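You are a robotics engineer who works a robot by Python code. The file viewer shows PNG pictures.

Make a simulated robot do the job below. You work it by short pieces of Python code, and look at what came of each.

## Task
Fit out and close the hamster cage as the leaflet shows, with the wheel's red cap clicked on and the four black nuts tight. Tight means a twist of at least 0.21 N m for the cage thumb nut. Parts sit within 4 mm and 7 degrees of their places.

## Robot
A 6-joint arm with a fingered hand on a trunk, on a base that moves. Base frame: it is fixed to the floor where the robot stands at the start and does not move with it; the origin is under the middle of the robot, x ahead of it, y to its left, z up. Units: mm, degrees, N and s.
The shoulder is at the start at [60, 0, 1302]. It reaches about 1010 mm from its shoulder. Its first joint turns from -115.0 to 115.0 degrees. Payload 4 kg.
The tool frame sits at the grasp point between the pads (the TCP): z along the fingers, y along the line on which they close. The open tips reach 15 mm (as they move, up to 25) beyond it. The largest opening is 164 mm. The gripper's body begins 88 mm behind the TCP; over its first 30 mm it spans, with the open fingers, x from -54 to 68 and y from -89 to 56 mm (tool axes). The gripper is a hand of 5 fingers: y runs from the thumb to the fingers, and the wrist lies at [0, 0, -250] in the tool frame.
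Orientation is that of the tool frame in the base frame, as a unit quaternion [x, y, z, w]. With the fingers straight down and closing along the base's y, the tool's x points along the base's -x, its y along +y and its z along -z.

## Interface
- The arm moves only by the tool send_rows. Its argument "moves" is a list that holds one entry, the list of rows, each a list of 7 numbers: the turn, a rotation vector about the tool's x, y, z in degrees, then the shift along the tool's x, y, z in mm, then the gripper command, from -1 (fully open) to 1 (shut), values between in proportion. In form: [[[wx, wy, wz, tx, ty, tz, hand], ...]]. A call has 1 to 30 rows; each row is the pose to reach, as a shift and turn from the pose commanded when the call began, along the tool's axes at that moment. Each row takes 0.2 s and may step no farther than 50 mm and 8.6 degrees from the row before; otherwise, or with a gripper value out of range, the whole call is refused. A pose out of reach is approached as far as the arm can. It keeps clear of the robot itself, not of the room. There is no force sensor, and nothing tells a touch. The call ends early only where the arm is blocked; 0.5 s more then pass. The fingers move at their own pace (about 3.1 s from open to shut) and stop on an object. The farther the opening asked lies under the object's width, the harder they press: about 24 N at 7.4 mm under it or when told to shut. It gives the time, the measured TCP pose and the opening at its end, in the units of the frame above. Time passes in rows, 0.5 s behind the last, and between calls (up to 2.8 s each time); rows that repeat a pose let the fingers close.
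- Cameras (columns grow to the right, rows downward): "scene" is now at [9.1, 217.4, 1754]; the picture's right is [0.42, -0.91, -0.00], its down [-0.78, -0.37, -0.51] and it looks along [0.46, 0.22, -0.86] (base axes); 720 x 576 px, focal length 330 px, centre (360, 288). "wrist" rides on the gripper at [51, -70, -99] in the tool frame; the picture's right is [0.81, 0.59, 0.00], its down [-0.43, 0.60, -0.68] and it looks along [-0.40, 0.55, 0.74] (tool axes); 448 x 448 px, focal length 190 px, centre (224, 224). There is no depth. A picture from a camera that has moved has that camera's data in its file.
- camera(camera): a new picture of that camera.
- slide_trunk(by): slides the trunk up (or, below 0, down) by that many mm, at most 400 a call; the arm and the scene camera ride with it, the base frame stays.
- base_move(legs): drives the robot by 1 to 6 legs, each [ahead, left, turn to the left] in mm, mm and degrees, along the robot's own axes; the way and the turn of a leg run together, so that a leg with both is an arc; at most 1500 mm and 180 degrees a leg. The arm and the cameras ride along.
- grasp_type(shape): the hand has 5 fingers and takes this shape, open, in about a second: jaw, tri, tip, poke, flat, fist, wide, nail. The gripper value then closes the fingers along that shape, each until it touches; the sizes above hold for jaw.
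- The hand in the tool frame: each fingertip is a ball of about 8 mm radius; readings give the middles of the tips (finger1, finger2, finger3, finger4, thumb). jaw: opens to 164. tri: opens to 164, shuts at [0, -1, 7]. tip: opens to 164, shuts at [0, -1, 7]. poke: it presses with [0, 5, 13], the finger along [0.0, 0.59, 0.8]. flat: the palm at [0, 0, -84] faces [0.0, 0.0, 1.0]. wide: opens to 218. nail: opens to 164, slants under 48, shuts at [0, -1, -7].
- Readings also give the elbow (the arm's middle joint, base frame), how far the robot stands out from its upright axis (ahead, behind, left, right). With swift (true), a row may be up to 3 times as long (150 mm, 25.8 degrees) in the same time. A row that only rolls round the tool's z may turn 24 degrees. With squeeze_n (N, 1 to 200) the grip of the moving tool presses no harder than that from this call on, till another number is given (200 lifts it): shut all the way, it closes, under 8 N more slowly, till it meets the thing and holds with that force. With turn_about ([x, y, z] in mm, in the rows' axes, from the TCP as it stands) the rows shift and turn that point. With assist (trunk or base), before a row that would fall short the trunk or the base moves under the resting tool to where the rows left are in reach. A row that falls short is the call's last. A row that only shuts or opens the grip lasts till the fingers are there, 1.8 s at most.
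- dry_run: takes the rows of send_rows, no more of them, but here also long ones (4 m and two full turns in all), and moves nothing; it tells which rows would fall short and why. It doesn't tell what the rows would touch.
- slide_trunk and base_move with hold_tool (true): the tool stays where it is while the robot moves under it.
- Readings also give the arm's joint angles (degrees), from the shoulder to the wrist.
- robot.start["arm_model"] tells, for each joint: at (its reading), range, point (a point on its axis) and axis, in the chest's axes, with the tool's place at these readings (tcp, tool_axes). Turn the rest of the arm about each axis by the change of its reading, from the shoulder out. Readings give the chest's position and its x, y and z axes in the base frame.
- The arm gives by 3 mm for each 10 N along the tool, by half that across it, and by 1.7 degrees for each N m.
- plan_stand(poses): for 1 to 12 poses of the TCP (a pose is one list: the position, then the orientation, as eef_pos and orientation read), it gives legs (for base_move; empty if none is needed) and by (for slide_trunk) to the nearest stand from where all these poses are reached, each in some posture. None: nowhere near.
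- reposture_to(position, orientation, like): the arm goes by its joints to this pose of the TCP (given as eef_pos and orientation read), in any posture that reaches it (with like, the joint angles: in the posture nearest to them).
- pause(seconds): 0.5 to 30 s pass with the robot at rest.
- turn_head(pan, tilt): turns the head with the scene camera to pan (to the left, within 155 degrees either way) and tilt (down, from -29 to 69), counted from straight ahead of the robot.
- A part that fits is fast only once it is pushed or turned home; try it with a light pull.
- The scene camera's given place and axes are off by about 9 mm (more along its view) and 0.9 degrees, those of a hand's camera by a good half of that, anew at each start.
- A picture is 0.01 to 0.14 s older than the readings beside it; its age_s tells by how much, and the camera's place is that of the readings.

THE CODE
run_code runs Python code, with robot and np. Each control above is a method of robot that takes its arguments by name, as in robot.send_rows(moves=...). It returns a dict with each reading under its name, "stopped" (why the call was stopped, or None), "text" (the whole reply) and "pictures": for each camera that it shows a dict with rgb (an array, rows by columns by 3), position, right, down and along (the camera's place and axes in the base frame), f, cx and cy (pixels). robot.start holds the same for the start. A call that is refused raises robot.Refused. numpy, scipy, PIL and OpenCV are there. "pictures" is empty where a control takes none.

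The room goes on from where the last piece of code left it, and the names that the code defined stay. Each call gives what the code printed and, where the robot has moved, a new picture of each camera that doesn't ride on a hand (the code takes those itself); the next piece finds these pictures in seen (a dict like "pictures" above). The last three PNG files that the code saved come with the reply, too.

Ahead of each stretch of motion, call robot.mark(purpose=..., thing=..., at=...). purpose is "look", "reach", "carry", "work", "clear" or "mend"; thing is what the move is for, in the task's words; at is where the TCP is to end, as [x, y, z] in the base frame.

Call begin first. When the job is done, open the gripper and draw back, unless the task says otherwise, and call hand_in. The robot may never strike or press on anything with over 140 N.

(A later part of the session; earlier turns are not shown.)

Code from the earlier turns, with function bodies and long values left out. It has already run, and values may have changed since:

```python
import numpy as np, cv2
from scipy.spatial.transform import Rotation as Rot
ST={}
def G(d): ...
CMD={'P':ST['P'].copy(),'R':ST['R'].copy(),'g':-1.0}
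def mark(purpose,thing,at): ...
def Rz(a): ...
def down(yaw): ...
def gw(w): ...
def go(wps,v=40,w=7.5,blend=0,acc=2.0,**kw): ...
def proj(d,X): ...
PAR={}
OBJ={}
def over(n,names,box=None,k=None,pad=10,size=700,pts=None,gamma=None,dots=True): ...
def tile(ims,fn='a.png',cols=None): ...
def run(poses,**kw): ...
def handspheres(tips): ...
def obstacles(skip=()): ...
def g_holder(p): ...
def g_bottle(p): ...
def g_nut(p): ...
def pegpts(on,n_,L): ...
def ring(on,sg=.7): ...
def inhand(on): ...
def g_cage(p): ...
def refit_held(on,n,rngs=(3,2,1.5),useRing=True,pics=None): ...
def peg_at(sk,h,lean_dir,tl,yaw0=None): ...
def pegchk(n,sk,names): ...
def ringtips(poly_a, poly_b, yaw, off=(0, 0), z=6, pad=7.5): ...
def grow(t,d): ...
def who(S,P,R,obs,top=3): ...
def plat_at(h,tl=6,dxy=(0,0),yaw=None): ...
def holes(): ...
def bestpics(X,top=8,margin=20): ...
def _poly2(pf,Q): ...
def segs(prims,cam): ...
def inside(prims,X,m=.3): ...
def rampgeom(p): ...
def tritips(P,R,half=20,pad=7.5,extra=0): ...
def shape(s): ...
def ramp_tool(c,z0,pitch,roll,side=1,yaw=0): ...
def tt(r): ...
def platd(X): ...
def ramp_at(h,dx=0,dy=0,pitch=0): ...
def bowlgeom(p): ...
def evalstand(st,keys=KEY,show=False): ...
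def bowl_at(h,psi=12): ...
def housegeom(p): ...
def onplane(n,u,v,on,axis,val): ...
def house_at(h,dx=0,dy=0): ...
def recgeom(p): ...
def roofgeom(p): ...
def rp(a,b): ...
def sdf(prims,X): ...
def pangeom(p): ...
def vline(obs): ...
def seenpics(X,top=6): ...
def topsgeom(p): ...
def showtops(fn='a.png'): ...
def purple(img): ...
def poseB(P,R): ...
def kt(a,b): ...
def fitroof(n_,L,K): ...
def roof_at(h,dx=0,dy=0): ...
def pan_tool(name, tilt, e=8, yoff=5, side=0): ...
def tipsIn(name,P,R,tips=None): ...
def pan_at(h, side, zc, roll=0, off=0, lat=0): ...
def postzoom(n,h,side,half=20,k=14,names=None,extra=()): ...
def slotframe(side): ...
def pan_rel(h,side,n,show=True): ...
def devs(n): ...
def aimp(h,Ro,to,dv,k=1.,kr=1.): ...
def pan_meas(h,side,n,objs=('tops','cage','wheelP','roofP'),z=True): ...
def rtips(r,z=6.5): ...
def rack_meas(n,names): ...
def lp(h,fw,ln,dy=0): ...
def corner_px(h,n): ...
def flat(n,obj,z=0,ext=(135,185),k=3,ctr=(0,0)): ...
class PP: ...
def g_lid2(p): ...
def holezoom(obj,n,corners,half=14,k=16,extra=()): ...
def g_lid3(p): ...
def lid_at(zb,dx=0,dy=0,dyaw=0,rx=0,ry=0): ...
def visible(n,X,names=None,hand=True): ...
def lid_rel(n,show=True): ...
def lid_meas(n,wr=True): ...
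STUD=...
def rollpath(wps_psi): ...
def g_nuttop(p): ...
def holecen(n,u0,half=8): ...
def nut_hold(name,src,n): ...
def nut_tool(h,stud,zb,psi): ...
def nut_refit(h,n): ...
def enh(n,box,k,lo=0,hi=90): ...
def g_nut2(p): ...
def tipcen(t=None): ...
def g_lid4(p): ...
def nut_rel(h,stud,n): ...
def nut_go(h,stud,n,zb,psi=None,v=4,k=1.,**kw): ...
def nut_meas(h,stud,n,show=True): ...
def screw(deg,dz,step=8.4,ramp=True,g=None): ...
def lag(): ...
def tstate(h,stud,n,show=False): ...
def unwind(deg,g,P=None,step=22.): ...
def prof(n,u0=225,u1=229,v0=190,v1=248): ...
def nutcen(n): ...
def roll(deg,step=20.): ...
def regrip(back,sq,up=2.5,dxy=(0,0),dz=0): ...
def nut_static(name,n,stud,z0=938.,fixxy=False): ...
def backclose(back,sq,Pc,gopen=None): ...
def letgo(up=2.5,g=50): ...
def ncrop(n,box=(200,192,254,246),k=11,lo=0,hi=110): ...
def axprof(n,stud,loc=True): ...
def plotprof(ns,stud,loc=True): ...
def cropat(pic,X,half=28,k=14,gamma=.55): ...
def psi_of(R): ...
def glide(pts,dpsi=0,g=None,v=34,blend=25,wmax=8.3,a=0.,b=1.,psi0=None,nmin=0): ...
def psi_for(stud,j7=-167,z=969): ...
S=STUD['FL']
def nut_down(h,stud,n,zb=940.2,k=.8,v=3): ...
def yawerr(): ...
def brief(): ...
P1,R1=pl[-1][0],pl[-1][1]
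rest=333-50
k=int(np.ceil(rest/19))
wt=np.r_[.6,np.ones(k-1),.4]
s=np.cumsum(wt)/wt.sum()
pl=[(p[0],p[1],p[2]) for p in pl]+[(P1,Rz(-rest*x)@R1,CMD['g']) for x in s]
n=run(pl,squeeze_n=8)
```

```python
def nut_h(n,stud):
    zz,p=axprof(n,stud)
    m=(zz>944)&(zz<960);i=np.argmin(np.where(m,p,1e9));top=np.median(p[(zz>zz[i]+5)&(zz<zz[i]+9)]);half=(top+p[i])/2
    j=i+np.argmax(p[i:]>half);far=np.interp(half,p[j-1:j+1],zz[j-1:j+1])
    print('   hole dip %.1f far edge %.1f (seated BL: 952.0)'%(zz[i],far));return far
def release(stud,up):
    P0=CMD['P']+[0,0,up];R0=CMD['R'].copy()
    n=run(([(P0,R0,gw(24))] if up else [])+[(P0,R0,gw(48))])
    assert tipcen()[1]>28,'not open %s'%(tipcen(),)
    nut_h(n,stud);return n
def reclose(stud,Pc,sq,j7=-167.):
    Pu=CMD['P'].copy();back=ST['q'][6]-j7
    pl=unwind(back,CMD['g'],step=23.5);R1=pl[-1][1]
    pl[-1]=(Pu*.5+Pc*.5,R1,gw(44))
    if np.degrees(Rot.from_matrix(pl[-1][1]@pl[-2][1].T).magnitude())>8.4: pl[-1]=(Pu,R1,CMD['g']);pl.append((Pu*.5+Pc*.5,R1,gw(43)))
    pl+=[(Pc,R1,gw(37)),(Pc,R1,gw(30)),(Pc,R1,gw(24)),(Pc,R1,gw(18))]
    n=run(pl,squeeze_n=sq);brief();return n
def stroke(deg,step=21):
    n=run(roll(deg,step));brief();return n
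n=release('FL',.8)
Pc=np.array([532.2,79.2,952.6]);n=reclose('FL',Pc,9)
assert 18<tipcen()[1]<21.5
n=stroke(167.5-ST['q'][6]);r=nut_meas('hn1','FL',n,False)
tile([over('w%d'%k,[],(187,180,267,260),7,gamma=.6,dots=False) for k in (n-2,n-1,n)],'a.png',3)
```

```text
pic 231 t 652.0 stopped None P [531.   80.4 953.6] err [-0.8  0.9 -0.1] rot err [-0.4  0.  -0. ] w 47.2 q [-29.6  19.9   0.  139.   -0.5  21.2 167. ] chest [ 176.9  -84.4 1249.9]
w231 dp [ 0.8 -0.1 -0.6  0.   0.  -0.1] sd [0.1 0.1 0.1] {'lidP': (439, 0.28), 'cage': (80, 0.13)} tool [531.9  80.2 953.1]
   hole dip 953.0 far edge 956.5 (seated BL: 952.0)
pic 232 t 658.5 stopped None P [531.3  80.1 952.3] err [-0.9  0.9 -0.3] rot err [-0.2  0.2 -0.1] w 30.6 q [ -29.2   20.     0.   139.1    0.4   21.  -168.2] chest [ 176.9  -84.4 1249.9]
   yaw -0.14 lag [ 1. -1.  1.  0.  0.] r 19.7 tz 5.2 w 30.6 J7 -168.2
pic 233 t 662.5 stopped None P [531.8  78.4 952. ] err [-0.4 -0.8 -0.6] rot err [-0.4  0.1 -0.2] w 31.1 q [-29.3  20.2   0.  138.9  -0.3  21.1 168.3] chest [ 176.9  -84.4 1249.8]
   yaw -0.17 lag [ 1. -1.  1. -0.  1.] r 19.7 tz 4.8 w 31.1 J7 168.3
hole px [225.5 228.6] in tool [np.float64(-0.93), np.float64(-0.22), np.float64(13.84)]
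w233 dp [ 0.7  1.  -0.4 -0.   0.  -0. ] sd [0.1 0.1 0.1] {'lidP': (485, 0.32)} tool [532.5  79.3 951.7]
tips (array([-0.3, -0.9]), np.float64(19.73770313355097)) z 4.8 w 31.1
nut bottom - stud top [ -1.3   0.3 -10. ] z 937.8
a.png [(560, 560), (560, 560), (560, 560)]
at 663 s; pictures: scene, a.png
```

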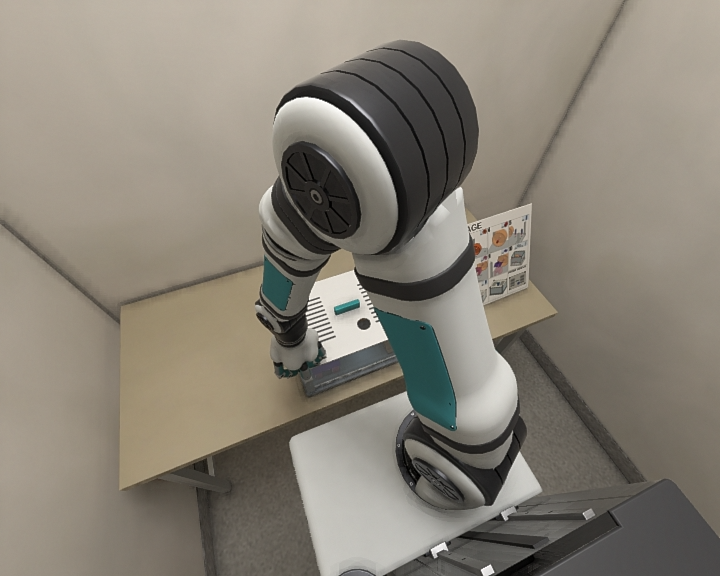

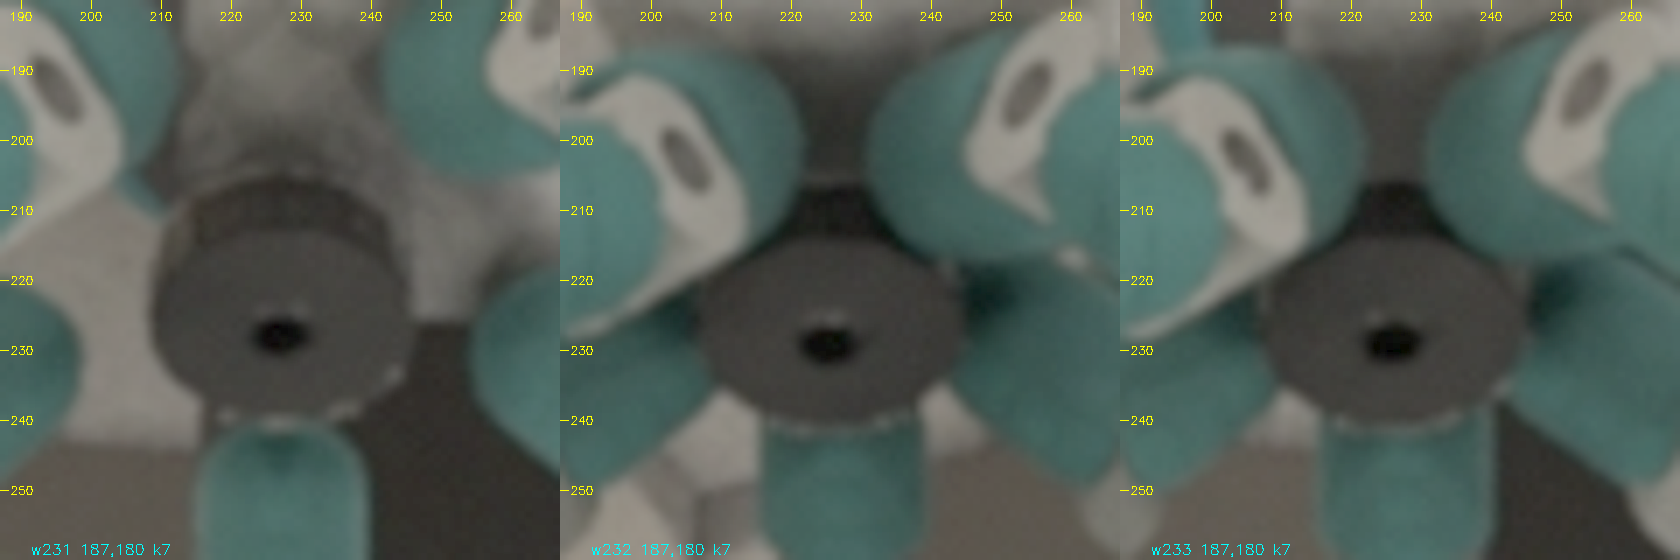

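```python
n=release('FL',1.5)
Pc=np.array([532.4,79.3,952.4]);n=reclose('FL',Pc,9)
assert 18<tipcen()[1]<21.5
n=stroke(167.5-ST['q'][6]);r=nut_meas('hn1','FL',n,False)
tile([over('w%d'%k,[],(187,180,267,260),7,gamma=.6,dots=False) for k in (n-2,n-1,n)],'a.png',3)
```

```text
pic 234 t 664.4 stopped None P [531.8  79.3 954.1] err [-0.4  0.1  0. ] rot err [-0.4  0.1 -0. ] w 48.8 q [-29.5  19.8   0.  139.   -0.3  21.4 168.4] chest [ 176.9  -84.4 1249.9]
w234 dp [ 0.1  0.5 -0.2  0.   0.  -0.1] sd [0.1 0.1 0.1] {'lidP': (442, 0.29)} tool [532.   79.8 954. ]
   hole dip 953.0 far edge 955.9 (seated BL: 952.0)
pic 235 t 670.3 stopped None P [531.5  79.6 952.1] err [-0.9  0.3 -0.3] rot err [ 0.   0.  -0.1] w 32.3 q [ -29.2   20.2    0.   139.1    0.4   20.6 -167.8] chest [ 177.1  -84.5 1249.9]
   yaw -0.10 lag [ 2. -1. -3. -1. -1.] r 19.9 tz 4.5 w 32.3 J7 -167.8
pic 236 t 674.1 stopped None P [531.2  79.  951.4] err [-1.2 -0.3 -1. ] rot err [-0.4 -0.1 -0.1] w 32.3 q [-29.5  20.3   0.  139.   -0.8  20.7 168.9] chest [ 177.1  -84.6 1249.9]
   yaw -0.14 lag [ 2. -1. -0.  2. -1.] r 19.5 tz 4.6 w 32.3 J7 168.9
hole px [225.6 228.8] in tool [np.float64(-0.96), np.float64(-0.04), np.float64(13.82)]
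w236 dp [-1.6  1.1  0.4  0.   0.  -0. ] sd [0.2 0.2 0.5] {'lidP': (63, 0.33)} tool [529.6  80.2 951.8]
tips (array([-0. , -1.6]), np.float64(19.4817289311699)) z 4.6 w 32.3
nut bottom - stud top [-4.3  1.1 -9.9] z 938.0
a.png [(560, 560), (560, 560), (560, 560)]
at 674 s; pictures: scene, a.png
```

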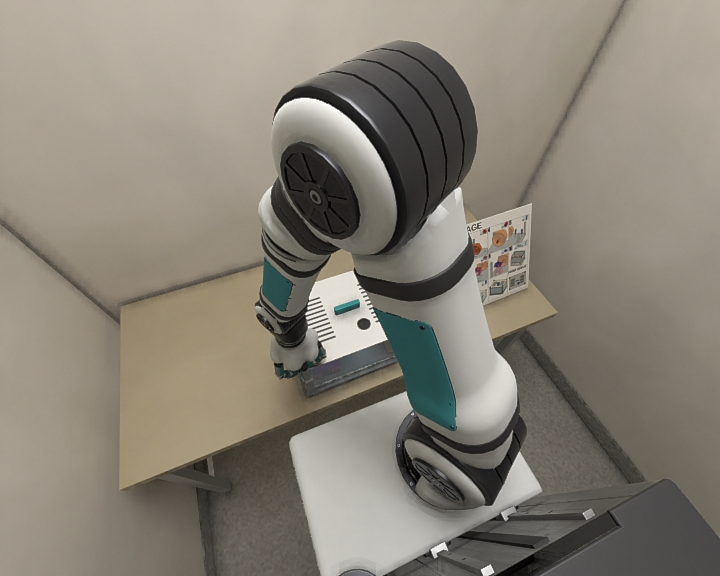

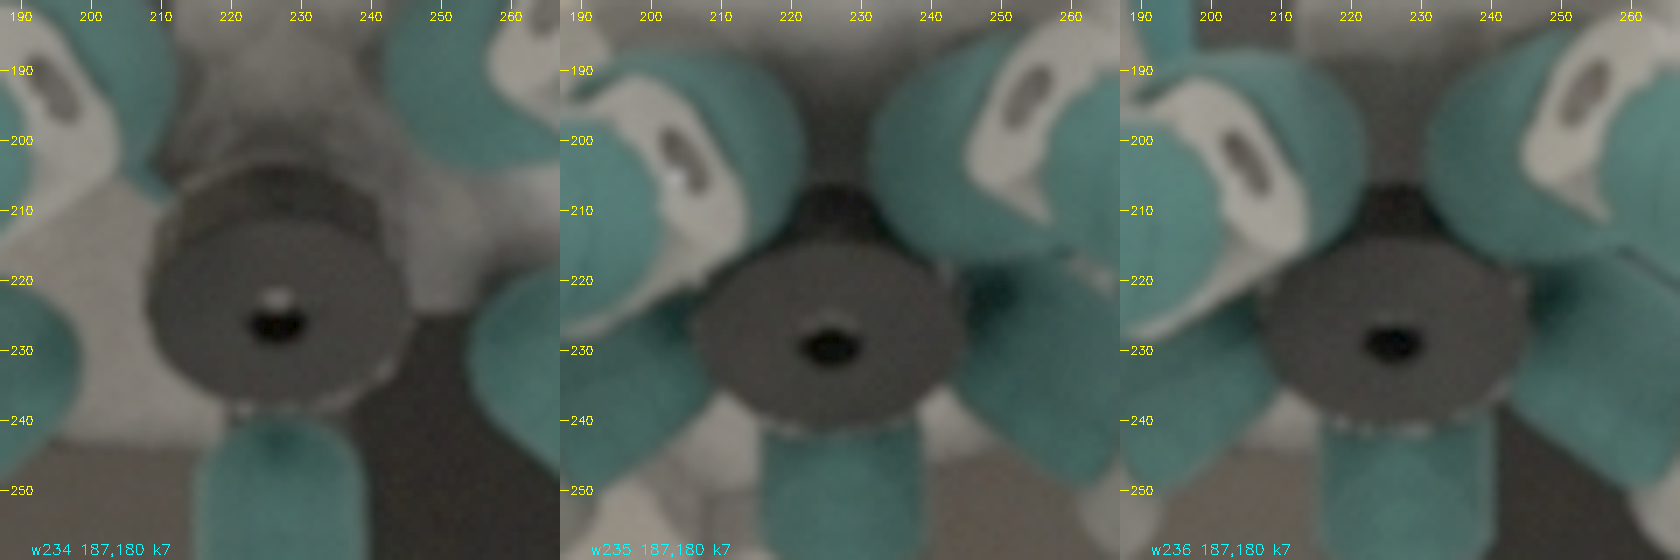

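```python
def is_tight(): return yawerr()>.45 and lag()[:4].mean()<-3
def feels(): return yawerr()>.2 or abs(lag()[:4].mean())>4
def seg_stroke(segs):
    for d in segs:
        d=min(d,168-ST['q'][6])
        if d<8: break
        n=stroke(d,step=min(21,max(10,d/4)))
        if feels(): print('RESISTS');break
    return n
n=release('FL',1.8);n0=n
Pc=np.array([532.6,79.3,952.2]);n=reclose('FL',Pc,12)
assert 18<tipcen()[1]<21.5
n=seg_stroke([220,120])
tile([over('w%d'%k,[],(187,180,267,260),7,gamma=.6,dots=False) for k in (n0,n0+1,n)],'a.png',3)
```

```text
pic 237 t 675.5 stopped None P [531.4  79.  954.8] err [-1.  -0.3  0.6] rot err [-0.5 -0.2  0.1] w 47.3 q [-29.6  19.7   0.  139.1  -0.9  21.2 168.8] chest [ 176.8  -84.4 1249.9]
w237 dp [ 0.5  0.7 -1.4  0.   0.   0. ] sd [0.1 0.1 0.1] {'lidP': (436, 0.24)} tool [532.   79.8 953.3]
   hole dip 951.2 far edge 954.5 (seated BL: 952.0)
pic 238 t 680.3 stopped None P [531.8  78.9 952.1] err [-0.8 -0.4 -0.1] rot err [-0.1 -0.   0.1] w 36.4 q [ -29.2   20.1    0.   139.1   -0.1   20.8 -168. ] chest [ 176.8  -84.2 1249.9]
   yaw 0.06 lag [-1.  1. -0.  1.  1.] r 20.3 tz 3.3 w 36.4 J7 -168.0
pic 239 t 683.1 stopped None P [534.5  79.9 952. ] err [ 1.9  0.6 -0.2] rot err [-0.1 -0.2 -0.1] w 35.4 q [-29.4  20.3   0.  138.8  -0.6  20.7  52.7] chest [ 176.1  -84.  1248.8]
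   yaw -0.14 lag [-1.  1. -2.  0.  1.] r 19.7 tz 3.9 w 35.4 J7 52.7
pic 240 t 685.0 stopped None P [531.8  78.7 951.6] err [-0.8 -0.6 -0.6] rot err [-0.3 -0.2 -0. ] w 35.4 q [-29.4  20.2   0.  139.1  -0.6  20.6 168.1] chest [ 176.5  -84.9 1249.2]
   yaw -0.01 lag [-2.  1. -2.  3.  1.] r 19.7 tz 3.7 w 35.4 J7 168.1
a.png [(560, 560), (560, 560), (560, 560)]
at 685 s; pictures: scene, a.png
```

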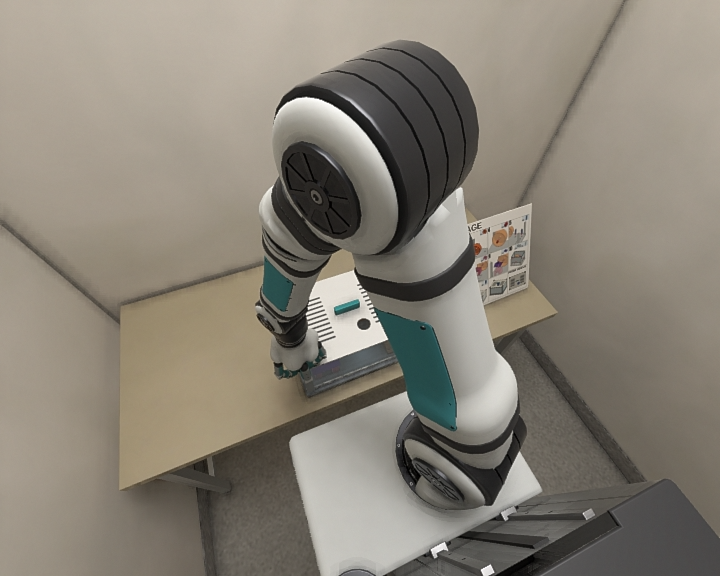

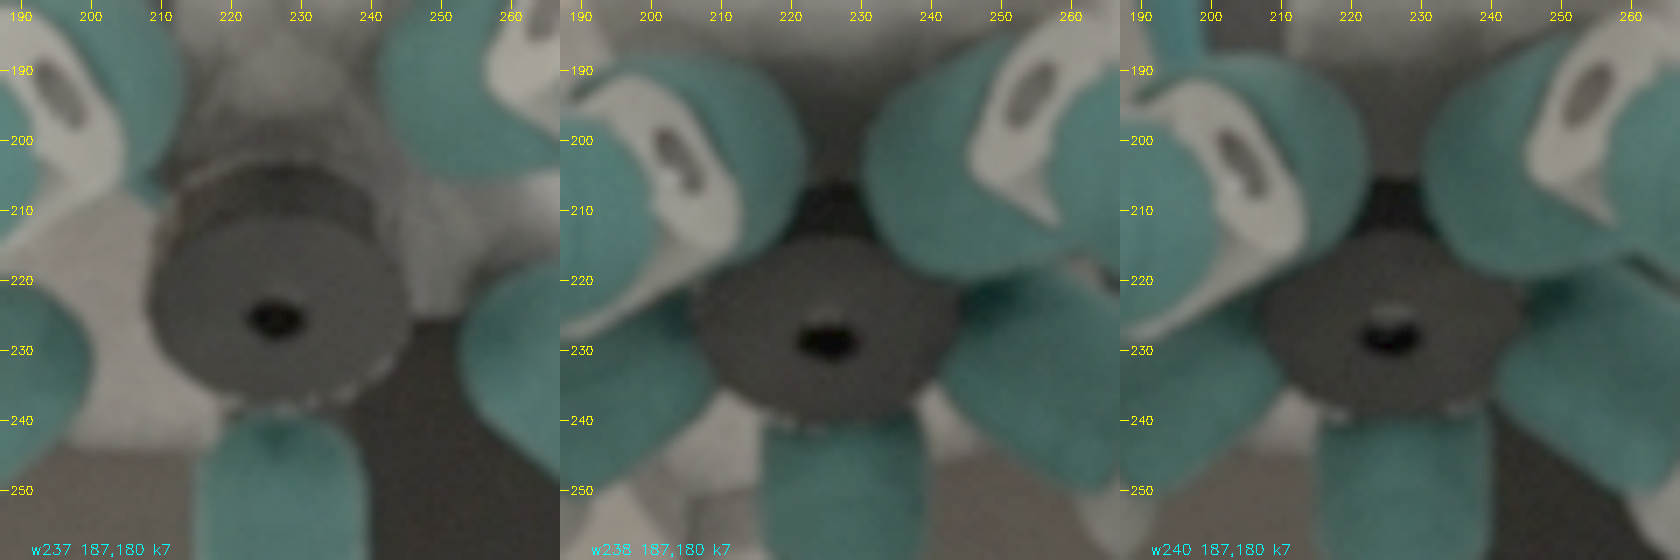

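```python
n=release('FL',2.);n0=n
Pc=np.array([532.6,79.3,951.4]);n=reclose('FL',Pc,12)
assert 18<tipcen()[1]<21.5
n=seg_stroke([70,45,45,45,45,45,45])
tile([over('w%d'%k,[],(187,180,267,260),7,gamma=.6,dots=False) for k in (n0,n0+1,n)],'a.png',3)
```

```text
pic 241 t 686.7 stopped None P [530.8  77.3 952.3] err [-1.8 -2.  -1.9] rot err [-0.3 -0.1  0.1] w 48.3 q [-29.3  20.    0.  139.2  -0.5  20.8 167.7] chest [ 176.1  -82.5 1250.2]
w241 dp [ 0.7  0.8 -0.6 -0.   0.  -0. ] sd [0.1 0.1 0.1] {'lidP': (431, 0.24)} tool [531.5  78.1 951.7]
   hole dip 951.8 far edge 953.7 (seated BL: 952.0)
pic 242 t 691.9 stopped None P [531.9  78.9 950.8] err [-0.7 -0.4 -0.6] rot err [-0.2  0.2  0.1] w 31.9 q [ -29.3   20.3    0.   138.9   -0.1   20.9 -167.5] chest [ 176.3  -82.5 1250.2]
   yaw 0.11 lag [-1.  2.  1.  0.  0.] r 19.4 tz 4.6 w 31.9 J7 -167.5
pic 243 t 693.4 stopped None P [531.9  80.8 951.2] err [-0.7  1.5 -0.2] rot err [ 0.   0.1 -0. ] w 31.8 q [-29.3  20.2   0.  139.2   0.2  20.5 -97.6] chest [ 176.1  -81.9 1250.2]
   yaw -0.04 lag [2. 3. 3. 0. 0.] r 19.6 tz 4.6 w 31.8 J7 -97.6
pic 244 t 694.6 stopped None P [532.5  80.8 951.5] err [-0.1  1.5  0.1] rot err [0.4 0.1 0.1] w 31.9 q [-29.   20.2   0.  139.1   1.   20.5 -53.9] chest [ 177.   -81.9 1249.2]
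   yaw 0.08 lag [-2. -0. -1. -2. -4.] r 19.2 tz 3.9 w 31.9 J7 -53.9
pic 245 t 696.0 stopped None P [533.6  80.1 951. ] err [ 1.   0.8 -0.4] rot err [ 0.2 -0.2 -0.1] w 31.9 q [-29.3  20.2   0.  139.2   0.2  20.1  -7.5] chest [ 177.3  -82.3 1249.2]
   yaw -0.07 lag [-2. -0. -1. -2. -4.] r 19.2 tz 3.9 w 31.9 J7 -7.5
pic 246 t 697.3 stopped None P [533.8  80.  951.9] err [1.2 0.7 0.5] rot err [-0.1 -0.3  0.2] w 31.6 q [-29.3  20.3   0.  139.   -0.4  20.4  37.7] chest [ 177.6  -83.4 1248. ]
   yaw 0.23 lag [-7. -9. -3. -1. -1.] r 18.9 tz 4.7 w 31.6 J7 37.7
RESISTS
a.png [(560, 560), (560, 560), (560, 560)]
at 697 s; pictures: scene, a.png
```

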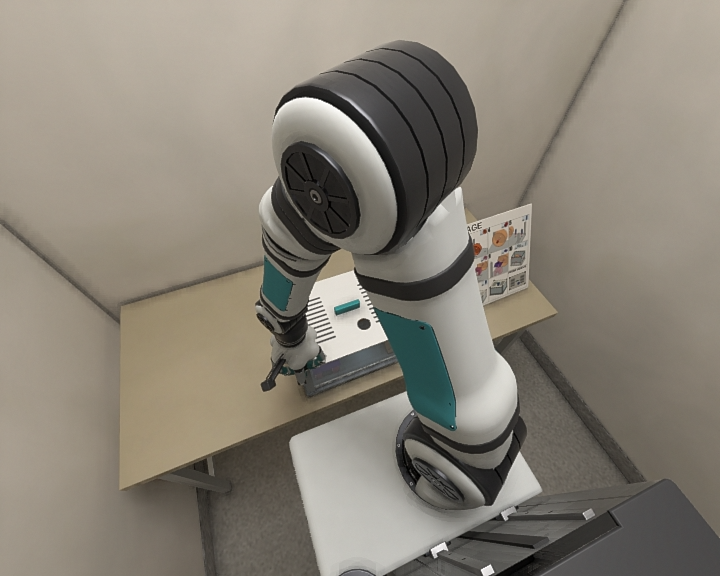

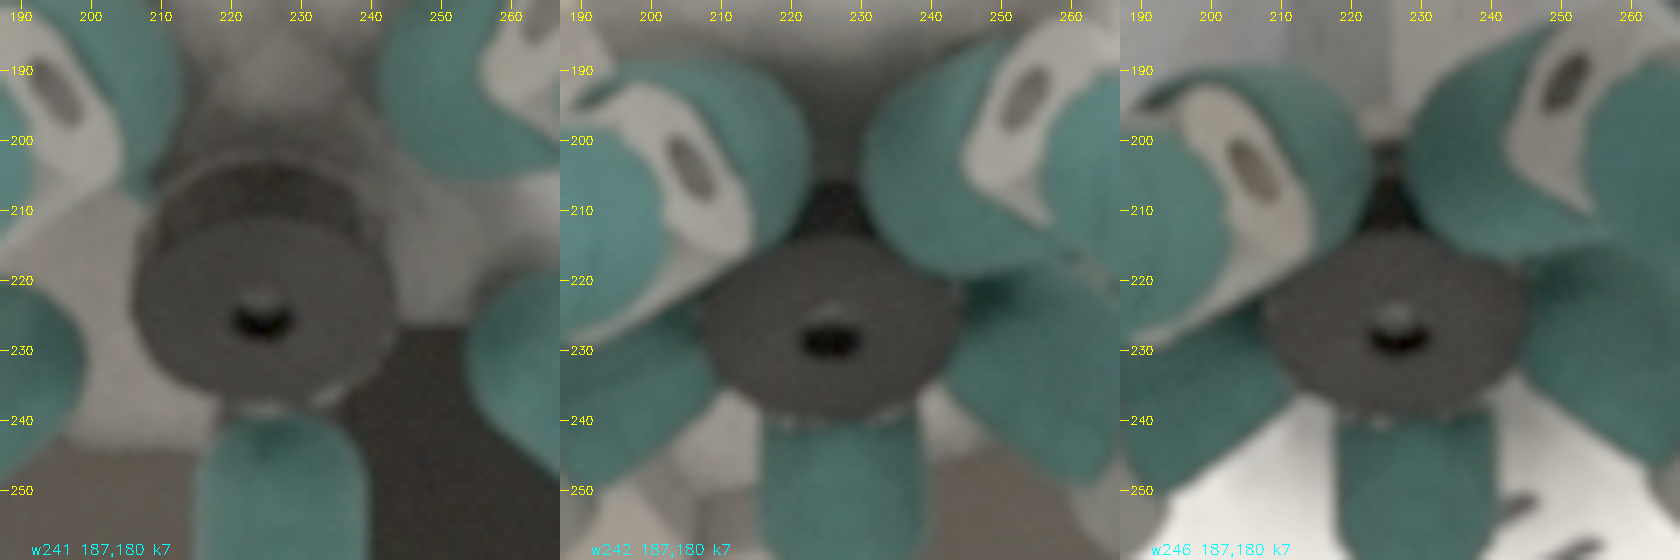

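```python
n=stroke(22,step=8);print(ST['tips'].round(1))
```

```text
pic 247 t 698.5 stopped None P [533.8  79.8 952.1] err [1.2 0.5 0.7] rot err [-0.1 -0.3  0.6] w 31.5 q [-29.6  20.4   0.  138.9  -0.8  20.6  60. ] chest [ 176.4  -82.8 1249. ]
   yaw 0.55 lag [-5. -9. -3. -1. -1.] r 18.9 tz 4.5 w 31.5 J7 60.0
[[ 17.1  -7.3   3.7]
 [ 12.9  13.    4. ]
 [ -9.8  15.2   4.2]
 [-18.6  -5.6   5.3]
 [ -0.2 -19.9   5.2]]
at 699 s; pictures: scene
```

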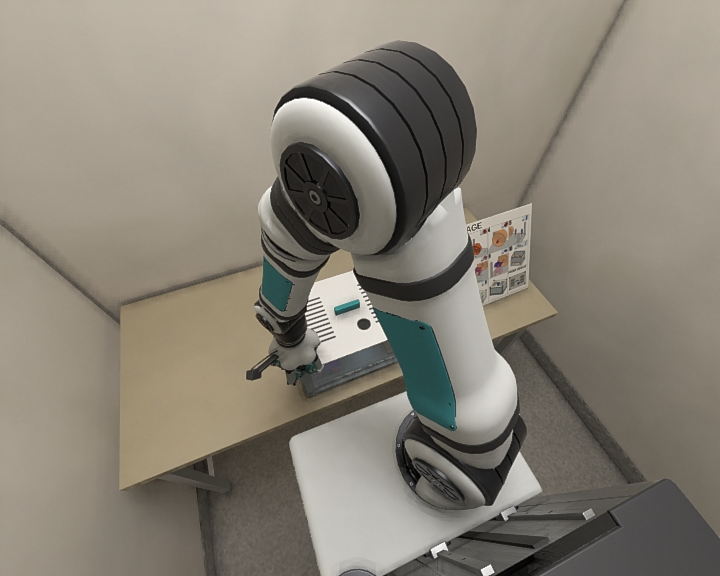

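```python
pl=[(CMD['P'],CMD['R'],gw(14))]+[(p[0],p[1],gw(14)) for p in roll(20,8)]
n=run(pl,squeeze_n=16);brief();print(ST['tips'].round(1))
```

```text
pic 248 t 699.9 stopped None P [533.8  80.  951.9] err [1.2 0.7 0.5] rot err [-0.3 -0.1  0.9] w 30.9 q [-29.5  20.4   0.  138.8  -0.4  20.9  79.3] chest [ 176.5  -82.5 1249. ]
   yaw 0.88 lag [-5. -0. -1.  5. -1.] r 18.8 tz 4.5 w 30.9 J7 79.3
[[ 17.3  -7.5   4.4]
 [ 10.2  13.9   4.3]
 [-11.2  15.8   3.9]
 [-18.1  -7.5   5.1]
 [ -0.2 -18.9   5. ]]
at 700 s; pictures: scene
```

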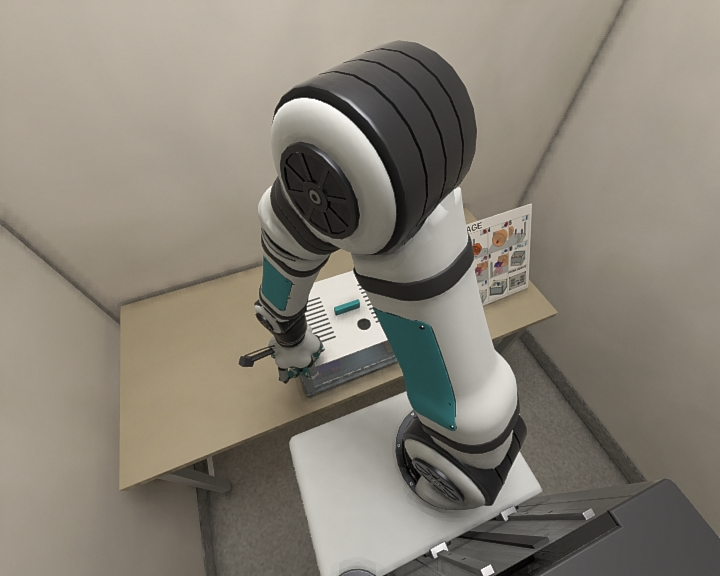

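```python
mark('clear','second black nut',CMD['P']+[0,0,2])
n=run([(CMD['P']+[0,0,1.5],CMD['R'],gw(20)),(CMD['P']+[0,0,1.5],CMD['R'],gw(50))]);print(tipcen(),lag(),psi_of(CMD['R']))
hs=handspheres(rtips(30))
print(type(hs),len(hs))
try:
    import collections
    C,Rr,Nm=hs
    d=collections.OrderedDict()
    for c,r,nm in zip(C,Rr,Nm): d.setdefault(nm,[]).append((np.round(c,0).tolist(),round(float(r),1)))
    for k,v in d.items(): print(k,len(v),v[:40] if k not in('f2','f3','f4','k2','k3','k4') else '')
except Exception as e: print(e,hs[:5])
ob=obstacles()
for k in ('leaf','bottle','holder','lidP','rack'): print(k,ob[k] if len(str(ob[k]))<1500 else str(ob[k])[:1500])
```

```text
pic 249 t 701.3 stopped None P [532.   78.9 953.6] err [-0.6 -0.4  0.7] rot err [-0.2  0.1  0.1] w 50.7 q [-29.3  20.    0.  138.9  -0.3  21.3  79.7] chest [ 175.8  -82.8 1249. ]
(array([ 1.1, -0.3]), np.float64(32.66657121232939)) [ 1.4 -1.   0.3  0.2  0.9] 309.5
<class 'numpy.ndarray'> 283
too many values to unpack (expected 3) [[ 43.7 -14.2 -88.   10.5  10. ]
 [ 45.3 -14.7 -82.8  10.5  10. ]
 [ 46.8 -15.2 -77.5  10.5  10. ]
 [ 48.3 -15.7 -72.3  10.5  10. ]
 [ 49.8 -16.2 -67.   10.5  10. ]]
Traceback (most recent call last):
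  File "code384", line 13, in <module>
    for k in ('leaf','bottle','holder','lidP','rack'): print(k,ob[k] if len(str(ob[k]))<1500 else str(ob[k])[:1500])
                                                                                ~~^^^
TypeError: list indices must be integers or slices, not str
at 701 s; pictures: scene
```

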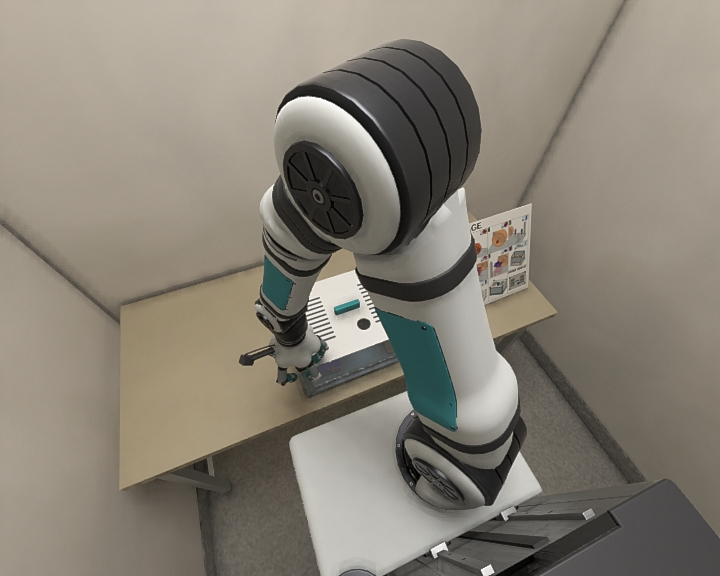

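```python
for k in np.unique(hs[:,4]):
    s=hs[hs[:,4]==k];rr=np.hypot(s[:,0],s[:,1])
    print(k,len(s),'z',s[:,2].min().round(),s[:,2].max().round(),'rad',np.unique(s[:,3]).round(1),'outer',(rr+s[:,3]).max().round(1))
s=hs[hs[:,4]<10]
for z in np.unique(s[:,2].round(0)):
    m=s[s[:,2].round(0)==z];print('z',z,'n',len(m),'outer',(np.hypot(m[:,0],m[:,1])+m[:,3]).max().round(1),'id',np.unique(m[:,4]))
for o in ob:
    if o[0] in('leaf','bottle','holder','lidP','cage','wall'): print(o)
```

```text
54376287), np.float64(-134.84556557685818), np.float64(-0.22035656432175946)), (np.float64(19.78902154376287), np.float64(-58.410116063967315), np.float64(-0.22035656432175946))), ('line', (np.float64(24.86571283309894), np.float64(-134.84556557685818), np.float64(-0.22035656432175946)), (np.float64(24.86571283309894), np.float64(-58.410116063967315), np.float64(-0.22035656432175946))), ('line', (np.float64(21.527367188430905), np.float64(-138.84556557685818), np.float64(-0.22035656432175946)), (np.float64(23.127367188430906), np.float64(-138.84556557685818), np.float64(-0.22035656432175946))), ('line', (np.float64(21.527367188430905), np.float64(-54.410116063967315), np.float64(-0.22035656432175946)), (np.float64(23.127367188430906), np.float64(-54.410116063967315), np.float64(-0.22035656432175946))), ('line', (np.float64(19.78902154376287), np.float64(58.410116063967315), np.float64(-0.22035656432175946)), (np.float64(19.78902154376287), np.float64(134.84556557685818), np.float64(-0.22035656432175946))), ('line', (np.float64(24.86571283309894), np.float64(58.410116063967315), np.float64(-0.22035656432175946)), (np.float64(24.86571283309894), np.float64(134.84556557685818), np.float64(-0.22035656432175946))), ('line', (np.float64(21.527367188430905), np.float64(54.410116063967315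), np.float64(-0.22035656432175946)), (np.float64(23.127367188430906), np.float64(54.410116063967315), np.float64(-0.22035656432175946))), ('line', (np.float64(21.527367188430905), np.float64(138.84556557685818), np.float64(-0.22035656432175946)), (np.float64(23.127367188430906), np.float64(138.84556557685818), np.float64(-0.22035656432175946))), ('line', (np.float64(33.813076206818245), np.float64(-134.84556557685818), np.float64(-0.22035656432175946)), (np.float64(33.813076206818245), np.float64(-58.410116063967315), np.float64(-0.22035656432175946))), ('line', (np.float64(38.88976749615431), np.float64(-134.84556557685818), np.float64(-0.22035656432175946)), (np.float64(38.88976749615431), np.float64(-58.410116063967315), np.float64(-0.22035656432175946))), ('line', (np.float64(35.55142185148628), np.float64(-138.84556557685818), np.float64(-0.22035656432175946)), (np.float64(37.151421851486276), np.float64(-138.84556557685818), np.float64(-0.22035656432175946))), ('line', (np.float64(35.55142185148628), np.float64(-54.410116063967315), np.float64(-0.22035656432175946)), (np.float64(37.151421851486276), np.float64(-54.410116063967315), np.float64(-0.22035656432175946))), ('line', (np.float64(33.813076206818245), np.float64(58.410116063967315), np.float64(-0.22035656432175946)), (np.float64(33.813076206818245), np.float64(134.84556557685818), np.float64(-0.22035656432175946))), ('line', (np.float64(38.88976749615431), np.float64(58.410116063967315), np.float64(-0.22035656432175946)), (np.float64(38.88976749615431), np.float64(134.84556557685818), np.float64(-0.22035656432175946))), ('line', (np.float64(35.55142185148628), np.float64(54.410116063967315), np.float64(-0.22035656432175946)), (np.float64(37.151421851486276), np.float64(54.410116063967315), np.float64(-0.22035656432175946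))), ('line', (np.float64(35.55142185148628), np.float64(138.84556557685818), np.float64(-0.22035656432175946)), (np.float64(37.151421851486276), np.float64(138.84556557685818), np.float64(-0.22035656432175946))), ('line', (np.float64(47.83713086987362), np.float64(-134.84556557685818), np.float64(-0.22035656432175946)), (np.float64(47.83713086987362), np.float64(-58.410116063967315), np.float64(-0.22035656432175946))), ('line', (np.float64(52.91382215920969), np.float64(-134.84556557685818), np.float64(-0.22035656432175946)), (np.float64(52.91382215920969), np.float64(-58.410116063967315), np.float64(-0.22035656432175946))), ('line', (np.float64(49.575476514541656), np.float64(-138.84556557685818), np.float64(-0.22035656432175946)), (np.float64(51.17547651454165), np.float64(-138.84556557685818), np.float64(-0.22035656432175946))), ('line', (np.float64(49.575476514541656), np.float64(-54.410116063967315), np.float64(-0.22035656432175946)), (np.float64(51.17547651454165), np.float64(-54.410116063967315), np.float64(-0.22035656432175946))), ('line', (np.float64(47.83713086987362), np.float64(58.410116063967315), np.float64(-0.22035656432175946)), (np.float64(47.83713086987362), np.float64(134.84556557685818), np.float64(-0.22035656432175946))), ('line', (np.float64(52.91382215920969), np.float64(58.410116063967315), np.float64(-0.22035656432175946)), (np.float64(52.91382215920969), np.float64(134.84556557685818), np.float64(-0.22035656432175946))), ('line', (np.float64(49.575476514541656), np.float64(54.410116063967315), np.float64(-0.22035656432175946)), (np.float64(51.17547651454165), np.float64(54.410116063967315), np.float64(-0.22035656432175946))), ('line', (np.float64(49.575476514541656), np.float64(138.84556557685818), np.float64(-0.22035656432175946)), (np.float64(51.17547651454165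), np.float64(138.84556557685818), np.float64(-0.22035656432175946))), ('line', (np.float64(61.86118553292899), np.float64(-134.84556557685818), np.float64(-0.22035656432175946)), (np.float64(61.86118553292899), np.float64(-58.410116063967315), np.float64(-0.22035656432175946))), ('line', (np.float64(66.93787682226505), np.float64(-134.84556557685818), np.float64(-0.22035656432175946)), (np.float64(66.93787682226505), np.float64(-58.410116063967315), np.float64(-0.22035656432175946))), ('line', (np.float64(63.59953117759703), np.float64(-138.84556557685818), np.float64(-0.22035656432175946)), (np.float64(65.19953117759702), np.float64(-138.84556557685818), np.float64(-0.22035656432175946))), ('line', (np.float64(63.59953117759703), np.float64(-54.410116063967315), np.float64(-0.22035656432175946)), (np.float64(65.19953117759702), np.float64(-54.410116063967315), np.float64(-0.22035656432175946))), ('line', (np.float64(61.86118553292899), np.float64(58.410116063967315), np.float64(-0.22035656432175946)), (np.float64(61.86118553292899), np.float64(134.84556557685818), np.float64(-0.22035656432175946))), ('line', (np.float64(66.93787682226505), np.float64(58.410116063967315), np.float64(-0.22035656432175946)), (np.float64(66.93787682226505), np.float64(134.84556557685818), np.float64(-0.22035656432175946))), ('line', (np.float64(63.59953117759703), np.float64(54.410116063967315), np.float64(-0.22035656432175946)), (np.float64(65.19953117759702), np.float64(54.410116063967315), np.float64(-0.22035656432175946))), ('line', (np.float64(63.59953117759703), np.float64(138.84556557685818), np.float64(-0.22035656432175946)), (np.float64(65.19953117759702), np.float64(138.84556557685818), np.float64(-0.22035656432175946))), ('sbox', (np.float64(-5.622592123463519), np.float64(-34.486471047621684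), 0), (np.float64(5.622592123463519), np.float64(34.486471047621684), np.float64(25.206206411810868))), ('rect', np.float64(-5.622592123463519), np.float64(-34.486471047621684), np.float64(5.622592123463519), np.float64(34.486471047621684), np.float64(25.206206411810868)), ('rect', np.float64(-5.622592123463519), np.float64(-34.486471047621684), np.float64(5.622592123463519), np.float64(34.486471047621684), 0.0), ('line', (np.float64(-5.622592123463519), np.float64(-34.486471047621684), 2), (np.float64(-5.622592123463519), np.float64(-34.486471047621684), np.float64(23.206206411810868))), ('line', (np.float64(-5.622592123463519), np.float64(34.486471047621684), 2), (np.float64(-5.622592123463519), np.float64(34.486471047621684), np.float64(23.206206411810868))), ('line', (np.float64(5.622592123463519), np.float64(-34.486471047621684), 2), (np.float64(5.622592123463519), np.float64(-34.486471047621684), np.float64(23.206206411810868))), ('line', (np.float64(5.622592123463519), np.float64(34.486471047621684), 2), (np.float64(5.622592123463519), np.float64(34.486471047621684), np.float64(23.206206411810868))), ('circ', (np.float64(-55.328219388627694), np.float64(-25.043749013898093), 0), (0, 0, 1), np.float64(17.82069114951829))])
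at 701 s; pictures: none, as the robot has not moved
```

```python
for k in np.unique(hs[:,4]):
    s=hs[hs[:,4]==k];rr=np.hypot(s[:,0],s[:,1])
    if k<10 or k in(10,20): print(k,len(s),'z',s[:,2].min().round(),s[:,2].max().round(),'rad',np.unique(s[:,3]).round(1),'outer',(rr+s[:,3]).max().round(1))
s=hs[(hs[:,2]<-88)]
print([(int(z),round(float((np.hypot(m[:,0],m[:,1])+m[:,3]).max()),1)) for z in np.unique(s[:,2].round(0)) for m in [s[s[:,2].round(0)==z]]])
print({k:round(float(v),1) for k,v in PAR.items() if k.startswith(('bottle','holder','leaf'))})
import time
ob2=[o for o in ob if o[0] in('leaf','bottle','holder','lidP','cage','L1P','S1P','rack','nut3')]
t0=time.time();print(who(hs,np.array([812,-274,755.]),down(170),ob2,5),time.time()-t0)
```

```text
0.0 12 z -41.0 6.0 rad [9.  9.5] outer 69.9
1.0 12 z -41.0 6.0 rad [9.  9.5] outer 69.9
2.0 12 z -41.0 6.0 rad [9.  9.5] outer 69.9
3.0 12 z -41.0 6.0 rad [9.  9.5] outer 69.9
4.0 12 z -41.0 6.0 rad [9.  9.5] outer 69.9
5.0 140 z -125.0 -95.0 rad [10.] outer 56.0
6.0 21 z -255.0 -130.0 rad [38. 52.] outer 52.0
7.0 12 z -135.0 -108.0 rad [10. 21.] outer 111.2
10.0 10 z -88.0 -41.0 rad [10.5] outer 70.9
[(-255, 52.0), (-250, 52.0), (-245, 52.0), (-240, 52.0), (-235, 52.0), (-230, 52.0), (-200, 38.0), (-195, 38.0), (-190, 38.0), (-185, 38.0), (-180, 38.0), (-175, 38.0), (-170, 38.0), (-165, 38.0), (-160, 38.0), (-155, 38.0), (-150, 38.0), (-145, 38.0), (-140, 38.0), (-135, 44.4), (-132, 49.1), (-130, 38.0), (-129, 53.8), (-127, 58.5), (-125, 56.0), (-124, 63.2), (-121, 67.9), (-120, 56.0), (-118, 72.5), (-116, 77.2), (-115, 56.0), (-113, 81.9), (-110, 86.6), (-109, 111.2), (-108, 111.2), (-105, 56.0), (-100, 56.0), (-95, 56.0)]
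{'leaf.x': 595.8, 'leaf.y': -322.6, 'leaf.z': 745.3, 'leaf.rx': 0.0, 'leaf.ry': 30.1, 'leaf.rz': 2.2, 'leaf.w': 420.2, 'leaf.h': 300.6, 'bottleB.x': 883.0, 'bottleB.y': -232.0, 'bottleB.z': 739.4, 'bottleB.rx': 0.0, 'bottleB.ry': 0.0, 'bottleB.rz': 0.0, 'holder.x': 883.8, 'holder.y': -231.7, 'holder.rx': 0.0, 'holder.ry': 0.0, 'holder.rz': 0.0, 'holder.br': 33.5, 'holder.bh': 3.7, 'holder.h': 83.1, 'holder.r': 23.0, 'bottle.z': 813.4, 'bottle.rx': 0.0, 'bottle.ry': 0.0, 'bottle.rz': 0.0, 'bottle.h': 59.4, 'bottle.r': 21.0}
[(('cage', 12), 2.2), (('cage', 2), 3.2), (('bottle', 5), 6.6), (('L1P', 12), 8.7), (('L1P', 2), 9.7)] 0.009762048721313477
at 701 s; pictures: none, as the robot has not moved
```

```python
N2=np.array([816,-263.2]);N3=np.array([875.7,-321.6])
ob2=[o for o in ob if o[0] in('leaf','bottle','holder','lidP','cage','L1P','S1P','rack','tops')]
HS={w:handspheres(rtips(w/2+8)) for w in (36,40,44,48,52)}
def tipgap(P,R,w,N):
    t=(R@rtips(w/2+8).T).T+P;return (np.hypot(t[:,0]-N[0],t[:,1]-N[1])-8-13.8).min()
res=[]
for w in (40,44,48,52):
  for ps in range(150,176,4):
    R=down(ps)
    for dx in range(-4,7,2):
      for dy in range(-12,1,2):
        P=np.array([N2[0]+dx,N2[1]+dy,755.]);tg=tipgap(P,R,w,N2)
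        if tg<2.5: continue
        c=who(HS[w],P,R,ob2,3);res.append((round(c[0][1],1),w,ps,dx,dy,round(tg,1),c))
res.sort(key=lambda r:-r[0])
for r in res[:12]: print(r)
print([r for r in res if r[1]==44][:3]);print([r for r in res if r[1]==40][:2])
```

```text
(4.9, 52, 166, -2, -10, np.float64(2.9), [(('holder', 13), 4.9), (('bottle', 5), 5.4), (('holder', 3), 5.9)])
(4.5, 48, 166, -4, -6, np.float64(3.0), [(('bottle', 5), 4.5), (('cage', 12), 4.7), (('cage', 2), 5.7)])
(4.2, 44, 162, -4, -4, np.float64(2.6), [(('bottle', 5), 4.2), (('holder', 13), 5.2), (('holder', 3), 6.2)])
(4.2, 48, 162, -4, -6, np.float64(3.0), [(('holder', 13), 4.2), (('bottle', 5), 5.1), (('holder', 3), 5.2)])
(4.2, 48, 162, -4, -4, np.float64(4.6), [(('bottle', 5), 4.2), (('holder', 13), 4.9), (('holder', 3), 5.9)])
(4.2, 52, 162, -4, -4, np.float64(6.6), [(('bottle', 5), 4.2), (('holder', 13), 4.7), (('holder', 3), 5.7)])
(4.1, 52, 166, -4, -6, np.float64(5.0), [(('cage', 12), 4.1), (('bottle', 5), 4.5), (('cage', 2), 5.1)])
(4.1, 52, 166, -2, -8, np.float64(4.5), [(('bottle', 5), 4.1), (('holder', 13), 5.6), (('cage', 12), 6.0)])
(4.0, 52, 166, -4, -8, np.float64(3.3), [(('cage', 12), 4.0), (('cage', 2), 5.0), (('bottle', 5), 5.7)])
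(3.9, 52, 162, -4, -6, np.float64(5.0), [(('holder', 13), 3.9), (('holder', 3), 4.9), (('bottle', 5), 5.1)])
(3.4, 44, 166, -4, -4, np.float64(2.7), [(('bottle', 5), 3.4), (('cage', 12), 5.5), (('cage', 2), 6.5)])
(3.4, 48, 166, -4, -4, np.float64(4.7), [(('bottle', 5), 3.4), (('cage', 12), 4.8), (('cage', 2), 5.8)])
[(4.2, 44, 162, -4, -4, np.float64(2.6), [(('bottle', 5), 4.2), (('holder', 13), 5.2), (('holder', 3), 6.2)]), (3.4, 44, 166, -4, -4, np.float64(2.7), [(('bottle', 5), 3.4), (('cage', 12), 5.5), (('cage', 2), 6.5)]), (3.0, 44, 162, -4, -2, np.float64(4.3), [(('bottle', 5), 3.0), (('holder', 13), 5.9), (('holder', 3), 6.9)])]
[(2.5, 40, 158, -4, 0, np.float64(2.5), [(('bottle', 5), 2.5), (('holder', 13), 3.0), (('holder', 3), 4.0)]), (2.2, 40, 170, -4, -2, np.float64(2.7), [(('bottle', 5), 2.2), (('cage', 12), 3.1), (('cage', 2), 4.1)])]
at 701 s; pictures: none, as the robot has not moved
```

```python
from scipy.optimize import minimize
def hsw(w):
    w=int(round(w/2)*2)
    if w not in HS: HS[w]=handspheres(rtips(w/2+8))
    return HS[w]
def pose2(x,tilt):
    R=Rot.from_rotvec(np.radians(tilt)*np.array([-np.sin(np.radians(x[3])),np.cos(np.radians(x[3])),0])).as_matrix()@down(x[2])
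    return np.array([N2[0]+x[0],N2[1]+x[1],755.+tilt*.5]),R
for tilt in (0,3,5):
  for w in (48,56,64,72):
    best=None
    for x0 in ([-2,-(w-36)/2,164,-80],[2,-(w-36)/2,172,-70]):
        def f(x):
            P,R=pose2(x,tilt);return -who(hsw(w),P,R,ob2,1)[0][1]+5*max(0,3-tipgap(P,R,w,N2))
        r=minimize(f,x0,method='Nelder-Mead',options=dict(maxfev=160,initial_simplex=np.array(x0)+np.vstack([np.zeros(4),np.diag([3,-3,6,20])])))
        if best is None or r.fun<best.fun: best=r
    P,R=pose2(best.x,tilt);print(tilt,w,best.x.round(1),round(tipgap(P,R,w,N2),1),who(hsw(w),P,R,ob2,4))
```

```text
0 48 [ -5.7  -4.7 161.9 -32.3] 3.1 [(('bottle', 5), 6.0), (('cage', 5), 6.1), (('holder', 13), 6.1), (('cage', 12), 6.6)]
0 56 [ -2.2  -9.7 166.  -70. ] 5.0 [(('holder', 13), 5.1), (('cage', 12), 5.1), (('bottle', 5), 5.4), (('holder', 3), 6.1)]
0 64 [ -0.6 -10.8 167.3 -63. ] 9.0 [(('holder', 13), 4.2), (('cage', 12), 4.2), (('bottle', 5), 4.6), (('holder', 3), 5.2)]
0 72 [  4.  -16.9 172.3 -65.3] 9.1 [(('holder', 3), 3.0), (('cage', 12), 3.0), (('holder', 13), 3.2), (('cage', 2), 4.0)]
3 48 [ -2.9  -6.4 166.  -81.2] 3.5 [(('holder', 13), 6.1), (('bottle', 5), 6.1), (('cage', 12), 6.2), (('holder', 3), 7.1)]
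3 56 [ -1.3  -8.5 167.8 -73.1] 6.6 [(('holder', 13), 5.2), (('cage', 12), 5.2), (('bottle', 5), 5.2), (('holder', 3), 6.2)]
3 64 [   4.1   -9.9  171.  -125.9] 8.6 [(('cage', 12), 4.5), (('bottle', 5), 4.6), (('holder', 13), 4.9), (('holder', 3), 5.4)]
3 72 [  2.6 -15.2 172.5 -45. ] 10.8 [(('cage', 12), 3.1), (('bottle', 5), 3.2), (('holder', 13), 3.3), (('cage', 2), 4.1)]
5 48 [ -1.7  -5.9 167.5 -82.6] 4.7 [(('cage', 12), 6.2), (('holder', 13), 6.2), (('bottle', 5), 6.2), (('cage', 2), 7.2)]
5 56 [ -1.3  -6.8 168.3 -73.6] 8.0 [(('bottle', 5), 5.2), (('cage', 12), 5.2), (('holder', 13), 5.3), (('cage', 2), 6.2)]
5 64 [  2.  -12.5 172.5 -62.4] 8.8 [(('holder', 13), 4.2), (('cage', 12), 4.2), (('bottle', 5), 4.2), (('holder', 3), 5.2)]
5 72 [  1.7 -16.4 173.2 -43. ] 9.2 [(('cage', 12), 2.9), (('holder', 13), 3.0), (('bottle', 5), 3.6), (('cage', 2), 3.9)]
at 701 s; pictures: none, as the robot has not moved
```

```python
Rg=down(162);h48=hsw(48)
for z in (765,780,795,810,825,840,860,880,900,920,940,960):
    best=[]
    for dx in range(-8,30,3):
        for dy in range(-44,1,4):
            P=np.array([N2[0]+dx,N2[1]+dy,z]);c=who(h48,P,Rg,ob2,1)[0]
            best.append((min(c[1],16)-.08*np.hypot(dx+5.7,dy+4.7),dx,dy,c))
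    best.sort(key=lambda r:-r[0]);print(z,best[0][1:],best[1][1:],'| straight',who(h48,np.array([810.3,-268,z]),Rg,ob2,1))
```

```text
765 (-5, -44, (('leaf', 6), 10.7)) (-5, -40, (('holder', 13), 9.1)) | straight [(('bottle', 5), 6.0)]
780 (-5, -44, (('leaf', 6), 10.9)) (-5, -40, (('holder', 13), 9.1)) | straight [(('cage', 5), 6.1)]
795 (-5, -44, (('bottle', 13), 13.3)) (-8, -40, (('cage', 12), 11.2)) | straight [(('lidP', 5), 5.8)]
810 (-8, -44, (('cage', 12), 14.3)) (-5, -44, (('bottle', 13), 13.3)) | straight [(('lidP', 5), -0.9)]
825 (-8, -44, (('cage', 12), 14.3)) (-5, -44, (('bottle', 13), 13.3)) | straight [(('lidP', 5), -0.9)]
840 (-5, -44, (('bottle', 13), 14.7)) (-8, -44, (('cage', 12), 14.3)) | straight [(('lidP', 5), -0.9)]
860 (1, -40, (('bottle', 3), 16.9)) (-2, -44, (('leaf', 5), 17.6)) | straight [(('lidP', 12), 5.9)]
880 (10, -32, (('bottle', 3), 16.4)) (10, -36, (('bottle', 3), 18.3)) | straight [(('lidP', 12), 2.0)]
900 (10, -4, (('lidP', 12), 16.0)) (10, 0, (('lidP', 12), 16.1)) | straight [(('lidP', 12), 0.8)]
920 (4, -4, (('lidP', 2), 16.1)) (4, -8, (('lidP', 2), 16.0)) | straight [(('lidP', 2), 6.7)]
940 (-2, -4, (('lidP', 2), 17.0)) (-2, -8, (('lidP', 2), 17.0)) | straight [(('lidP', 2), 13.7)]
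960 (-5, -4, (('leaf', 11), 20.4)) (-8, -4, (('leaf', 11), 20.2)) | straight [(('leaf', 11), 19.5)]
at 701 s; pictures: none, as the robot has not moved
```

```python
from scipy.interpolate import PchipInterpolator
ZK=np.array([755,772,800,840,885,935,990.])
def bow(x,end=(-5.7,-4.7)):
    d=np.vstack([end,end,x.reshape(-1,2)]);return PchipInterpolator(ZK,d+N2)
zs=np.arange(770,991,10.)
def cost(x,h=h48,end=(-5.7,-4.7)):
    f=bow(x,end);c=np.array([who(h,np.r_[f(z),z],Rg,ob2,1)[0][1] for z in zs])
    d=np.vstack([end,x.reshape(-1,2)])
    return np.sum(np.exp(-(c-6)/3))+.01*np.abs(np.diff(d,axis=0)).sum()
x0=np.array([[0,-10],[4,-14],[6,-12],[6,-8],[0,0]],float).ravel()
r=minimize(cost,x0,method='Powell',options=dict(maxfev=420,xtol=.5,ftol=.01));xb=r.x;print(xb.reshape(-1,2).round(1),r.fun)
f=bow(xb)
for z in zs: print(z,f(z).round(1),who(h48,np.r_[f(z),z],Rg,ob2,2))
```

```text
[[  -4.8 -106.3]
 [   9.4 -105.7]
 [   9.5  -85.5]
 [   9.5   -6.3]
 [   9.5   -3.7]] 5.258125235102182
770.0 [ 810.3 -267.9] [(('bottle', 5), 6.0), (('cage', 5), 6.1)]
780.0 [ 810.4 -288. ] [(('holder', 13), 4.4), (('holder', 3), 5.4)]
790.0 [ 810.7 -339.9] [(('leaf', 6), 10.8), (('holder', 13), 36.3)]
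800.0 [ 811.2 -369.5] [(('leaf', 6), 13.5), (('leaf', 5), 41.8)]
810.0 [ 813.7 -369.4] [(('leaf', 6), 20.3), (('leaf', 5), 38.9)]
820.0 [ 818.6 -369.3] [(('leaf', 6), 29.4), (('leaf', 5), 38.1)]
830.0 [ 823.2 -369.1] [(('leaf', 6), 34.1), (('leaf', 5), 37.1)]
840.0 [ 825.4 -368.9] [(('leaf', 5), 34.0), (('leaf', 6), 36.3)]
850.0 [ 825.4 -367.4] [(('leaf', 5), 29.0), (('leaf', 6), 36.4)]
860.0 [ 825.5 -363.7] [(('leaf', 5), 24.2), (('leaf', 6), 36.6)]
870.0 [ 825.5 -358.5] [(('leaf', 5), 20.1), (('leaf', 6), 36.8)]
880.0 [ 825.5 -352.1] [(('leaf', 5), 19.1), (('leaf', 11), 34.1)]
890.0 [ 825.5 -343.7] [(('leaf', 5), 19.4), (('leaf', 11), 29.4)]
900.0 [ 825.5 -326.8] [(('leaf', 5), 20.0), (('leaf', 11), 25.0)]
910.0 [ 825.5 -305.4] [(('lidP', 12), 21.4), (('leaf', 11), 22.3)]
920.0 [ 825.5 -285.2] [(('lidP', 2), 21.2), (('leaf', 11), 23.4)]
930.0 [ 825.5 -271.8] [(('lidP', 2), 23.9), (('leaf', 11), 28.6)]
940.0 [ 825.5 -269.1] [(('lidP', 2), 27.0), (('leaf', 11), 28.0)]
950.0 [ 825.5 -268.3] [(('leaf', 11), 26.1), (('leaf', 1), 27.2)]
960.0 [ 825.5 -267.7] [(('leaf', 11), 24.6), (('leaf', 1), 25.6)]
970.0 [ 825.5 -267.2] [(('leaf', 11), 25.7), (('leaf', 1), 26.7)]
980.0 [ 825.5 -266.9] [(('leaf', 11), 29.1), (('leaf', 1), 29.8)]
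990.0 [ 825.5 -266.9] [(('leaf', 1), 33.2), (('leaf', 11), 34.5)]
at 701 s; pictures: none, as the robot has not moved
```

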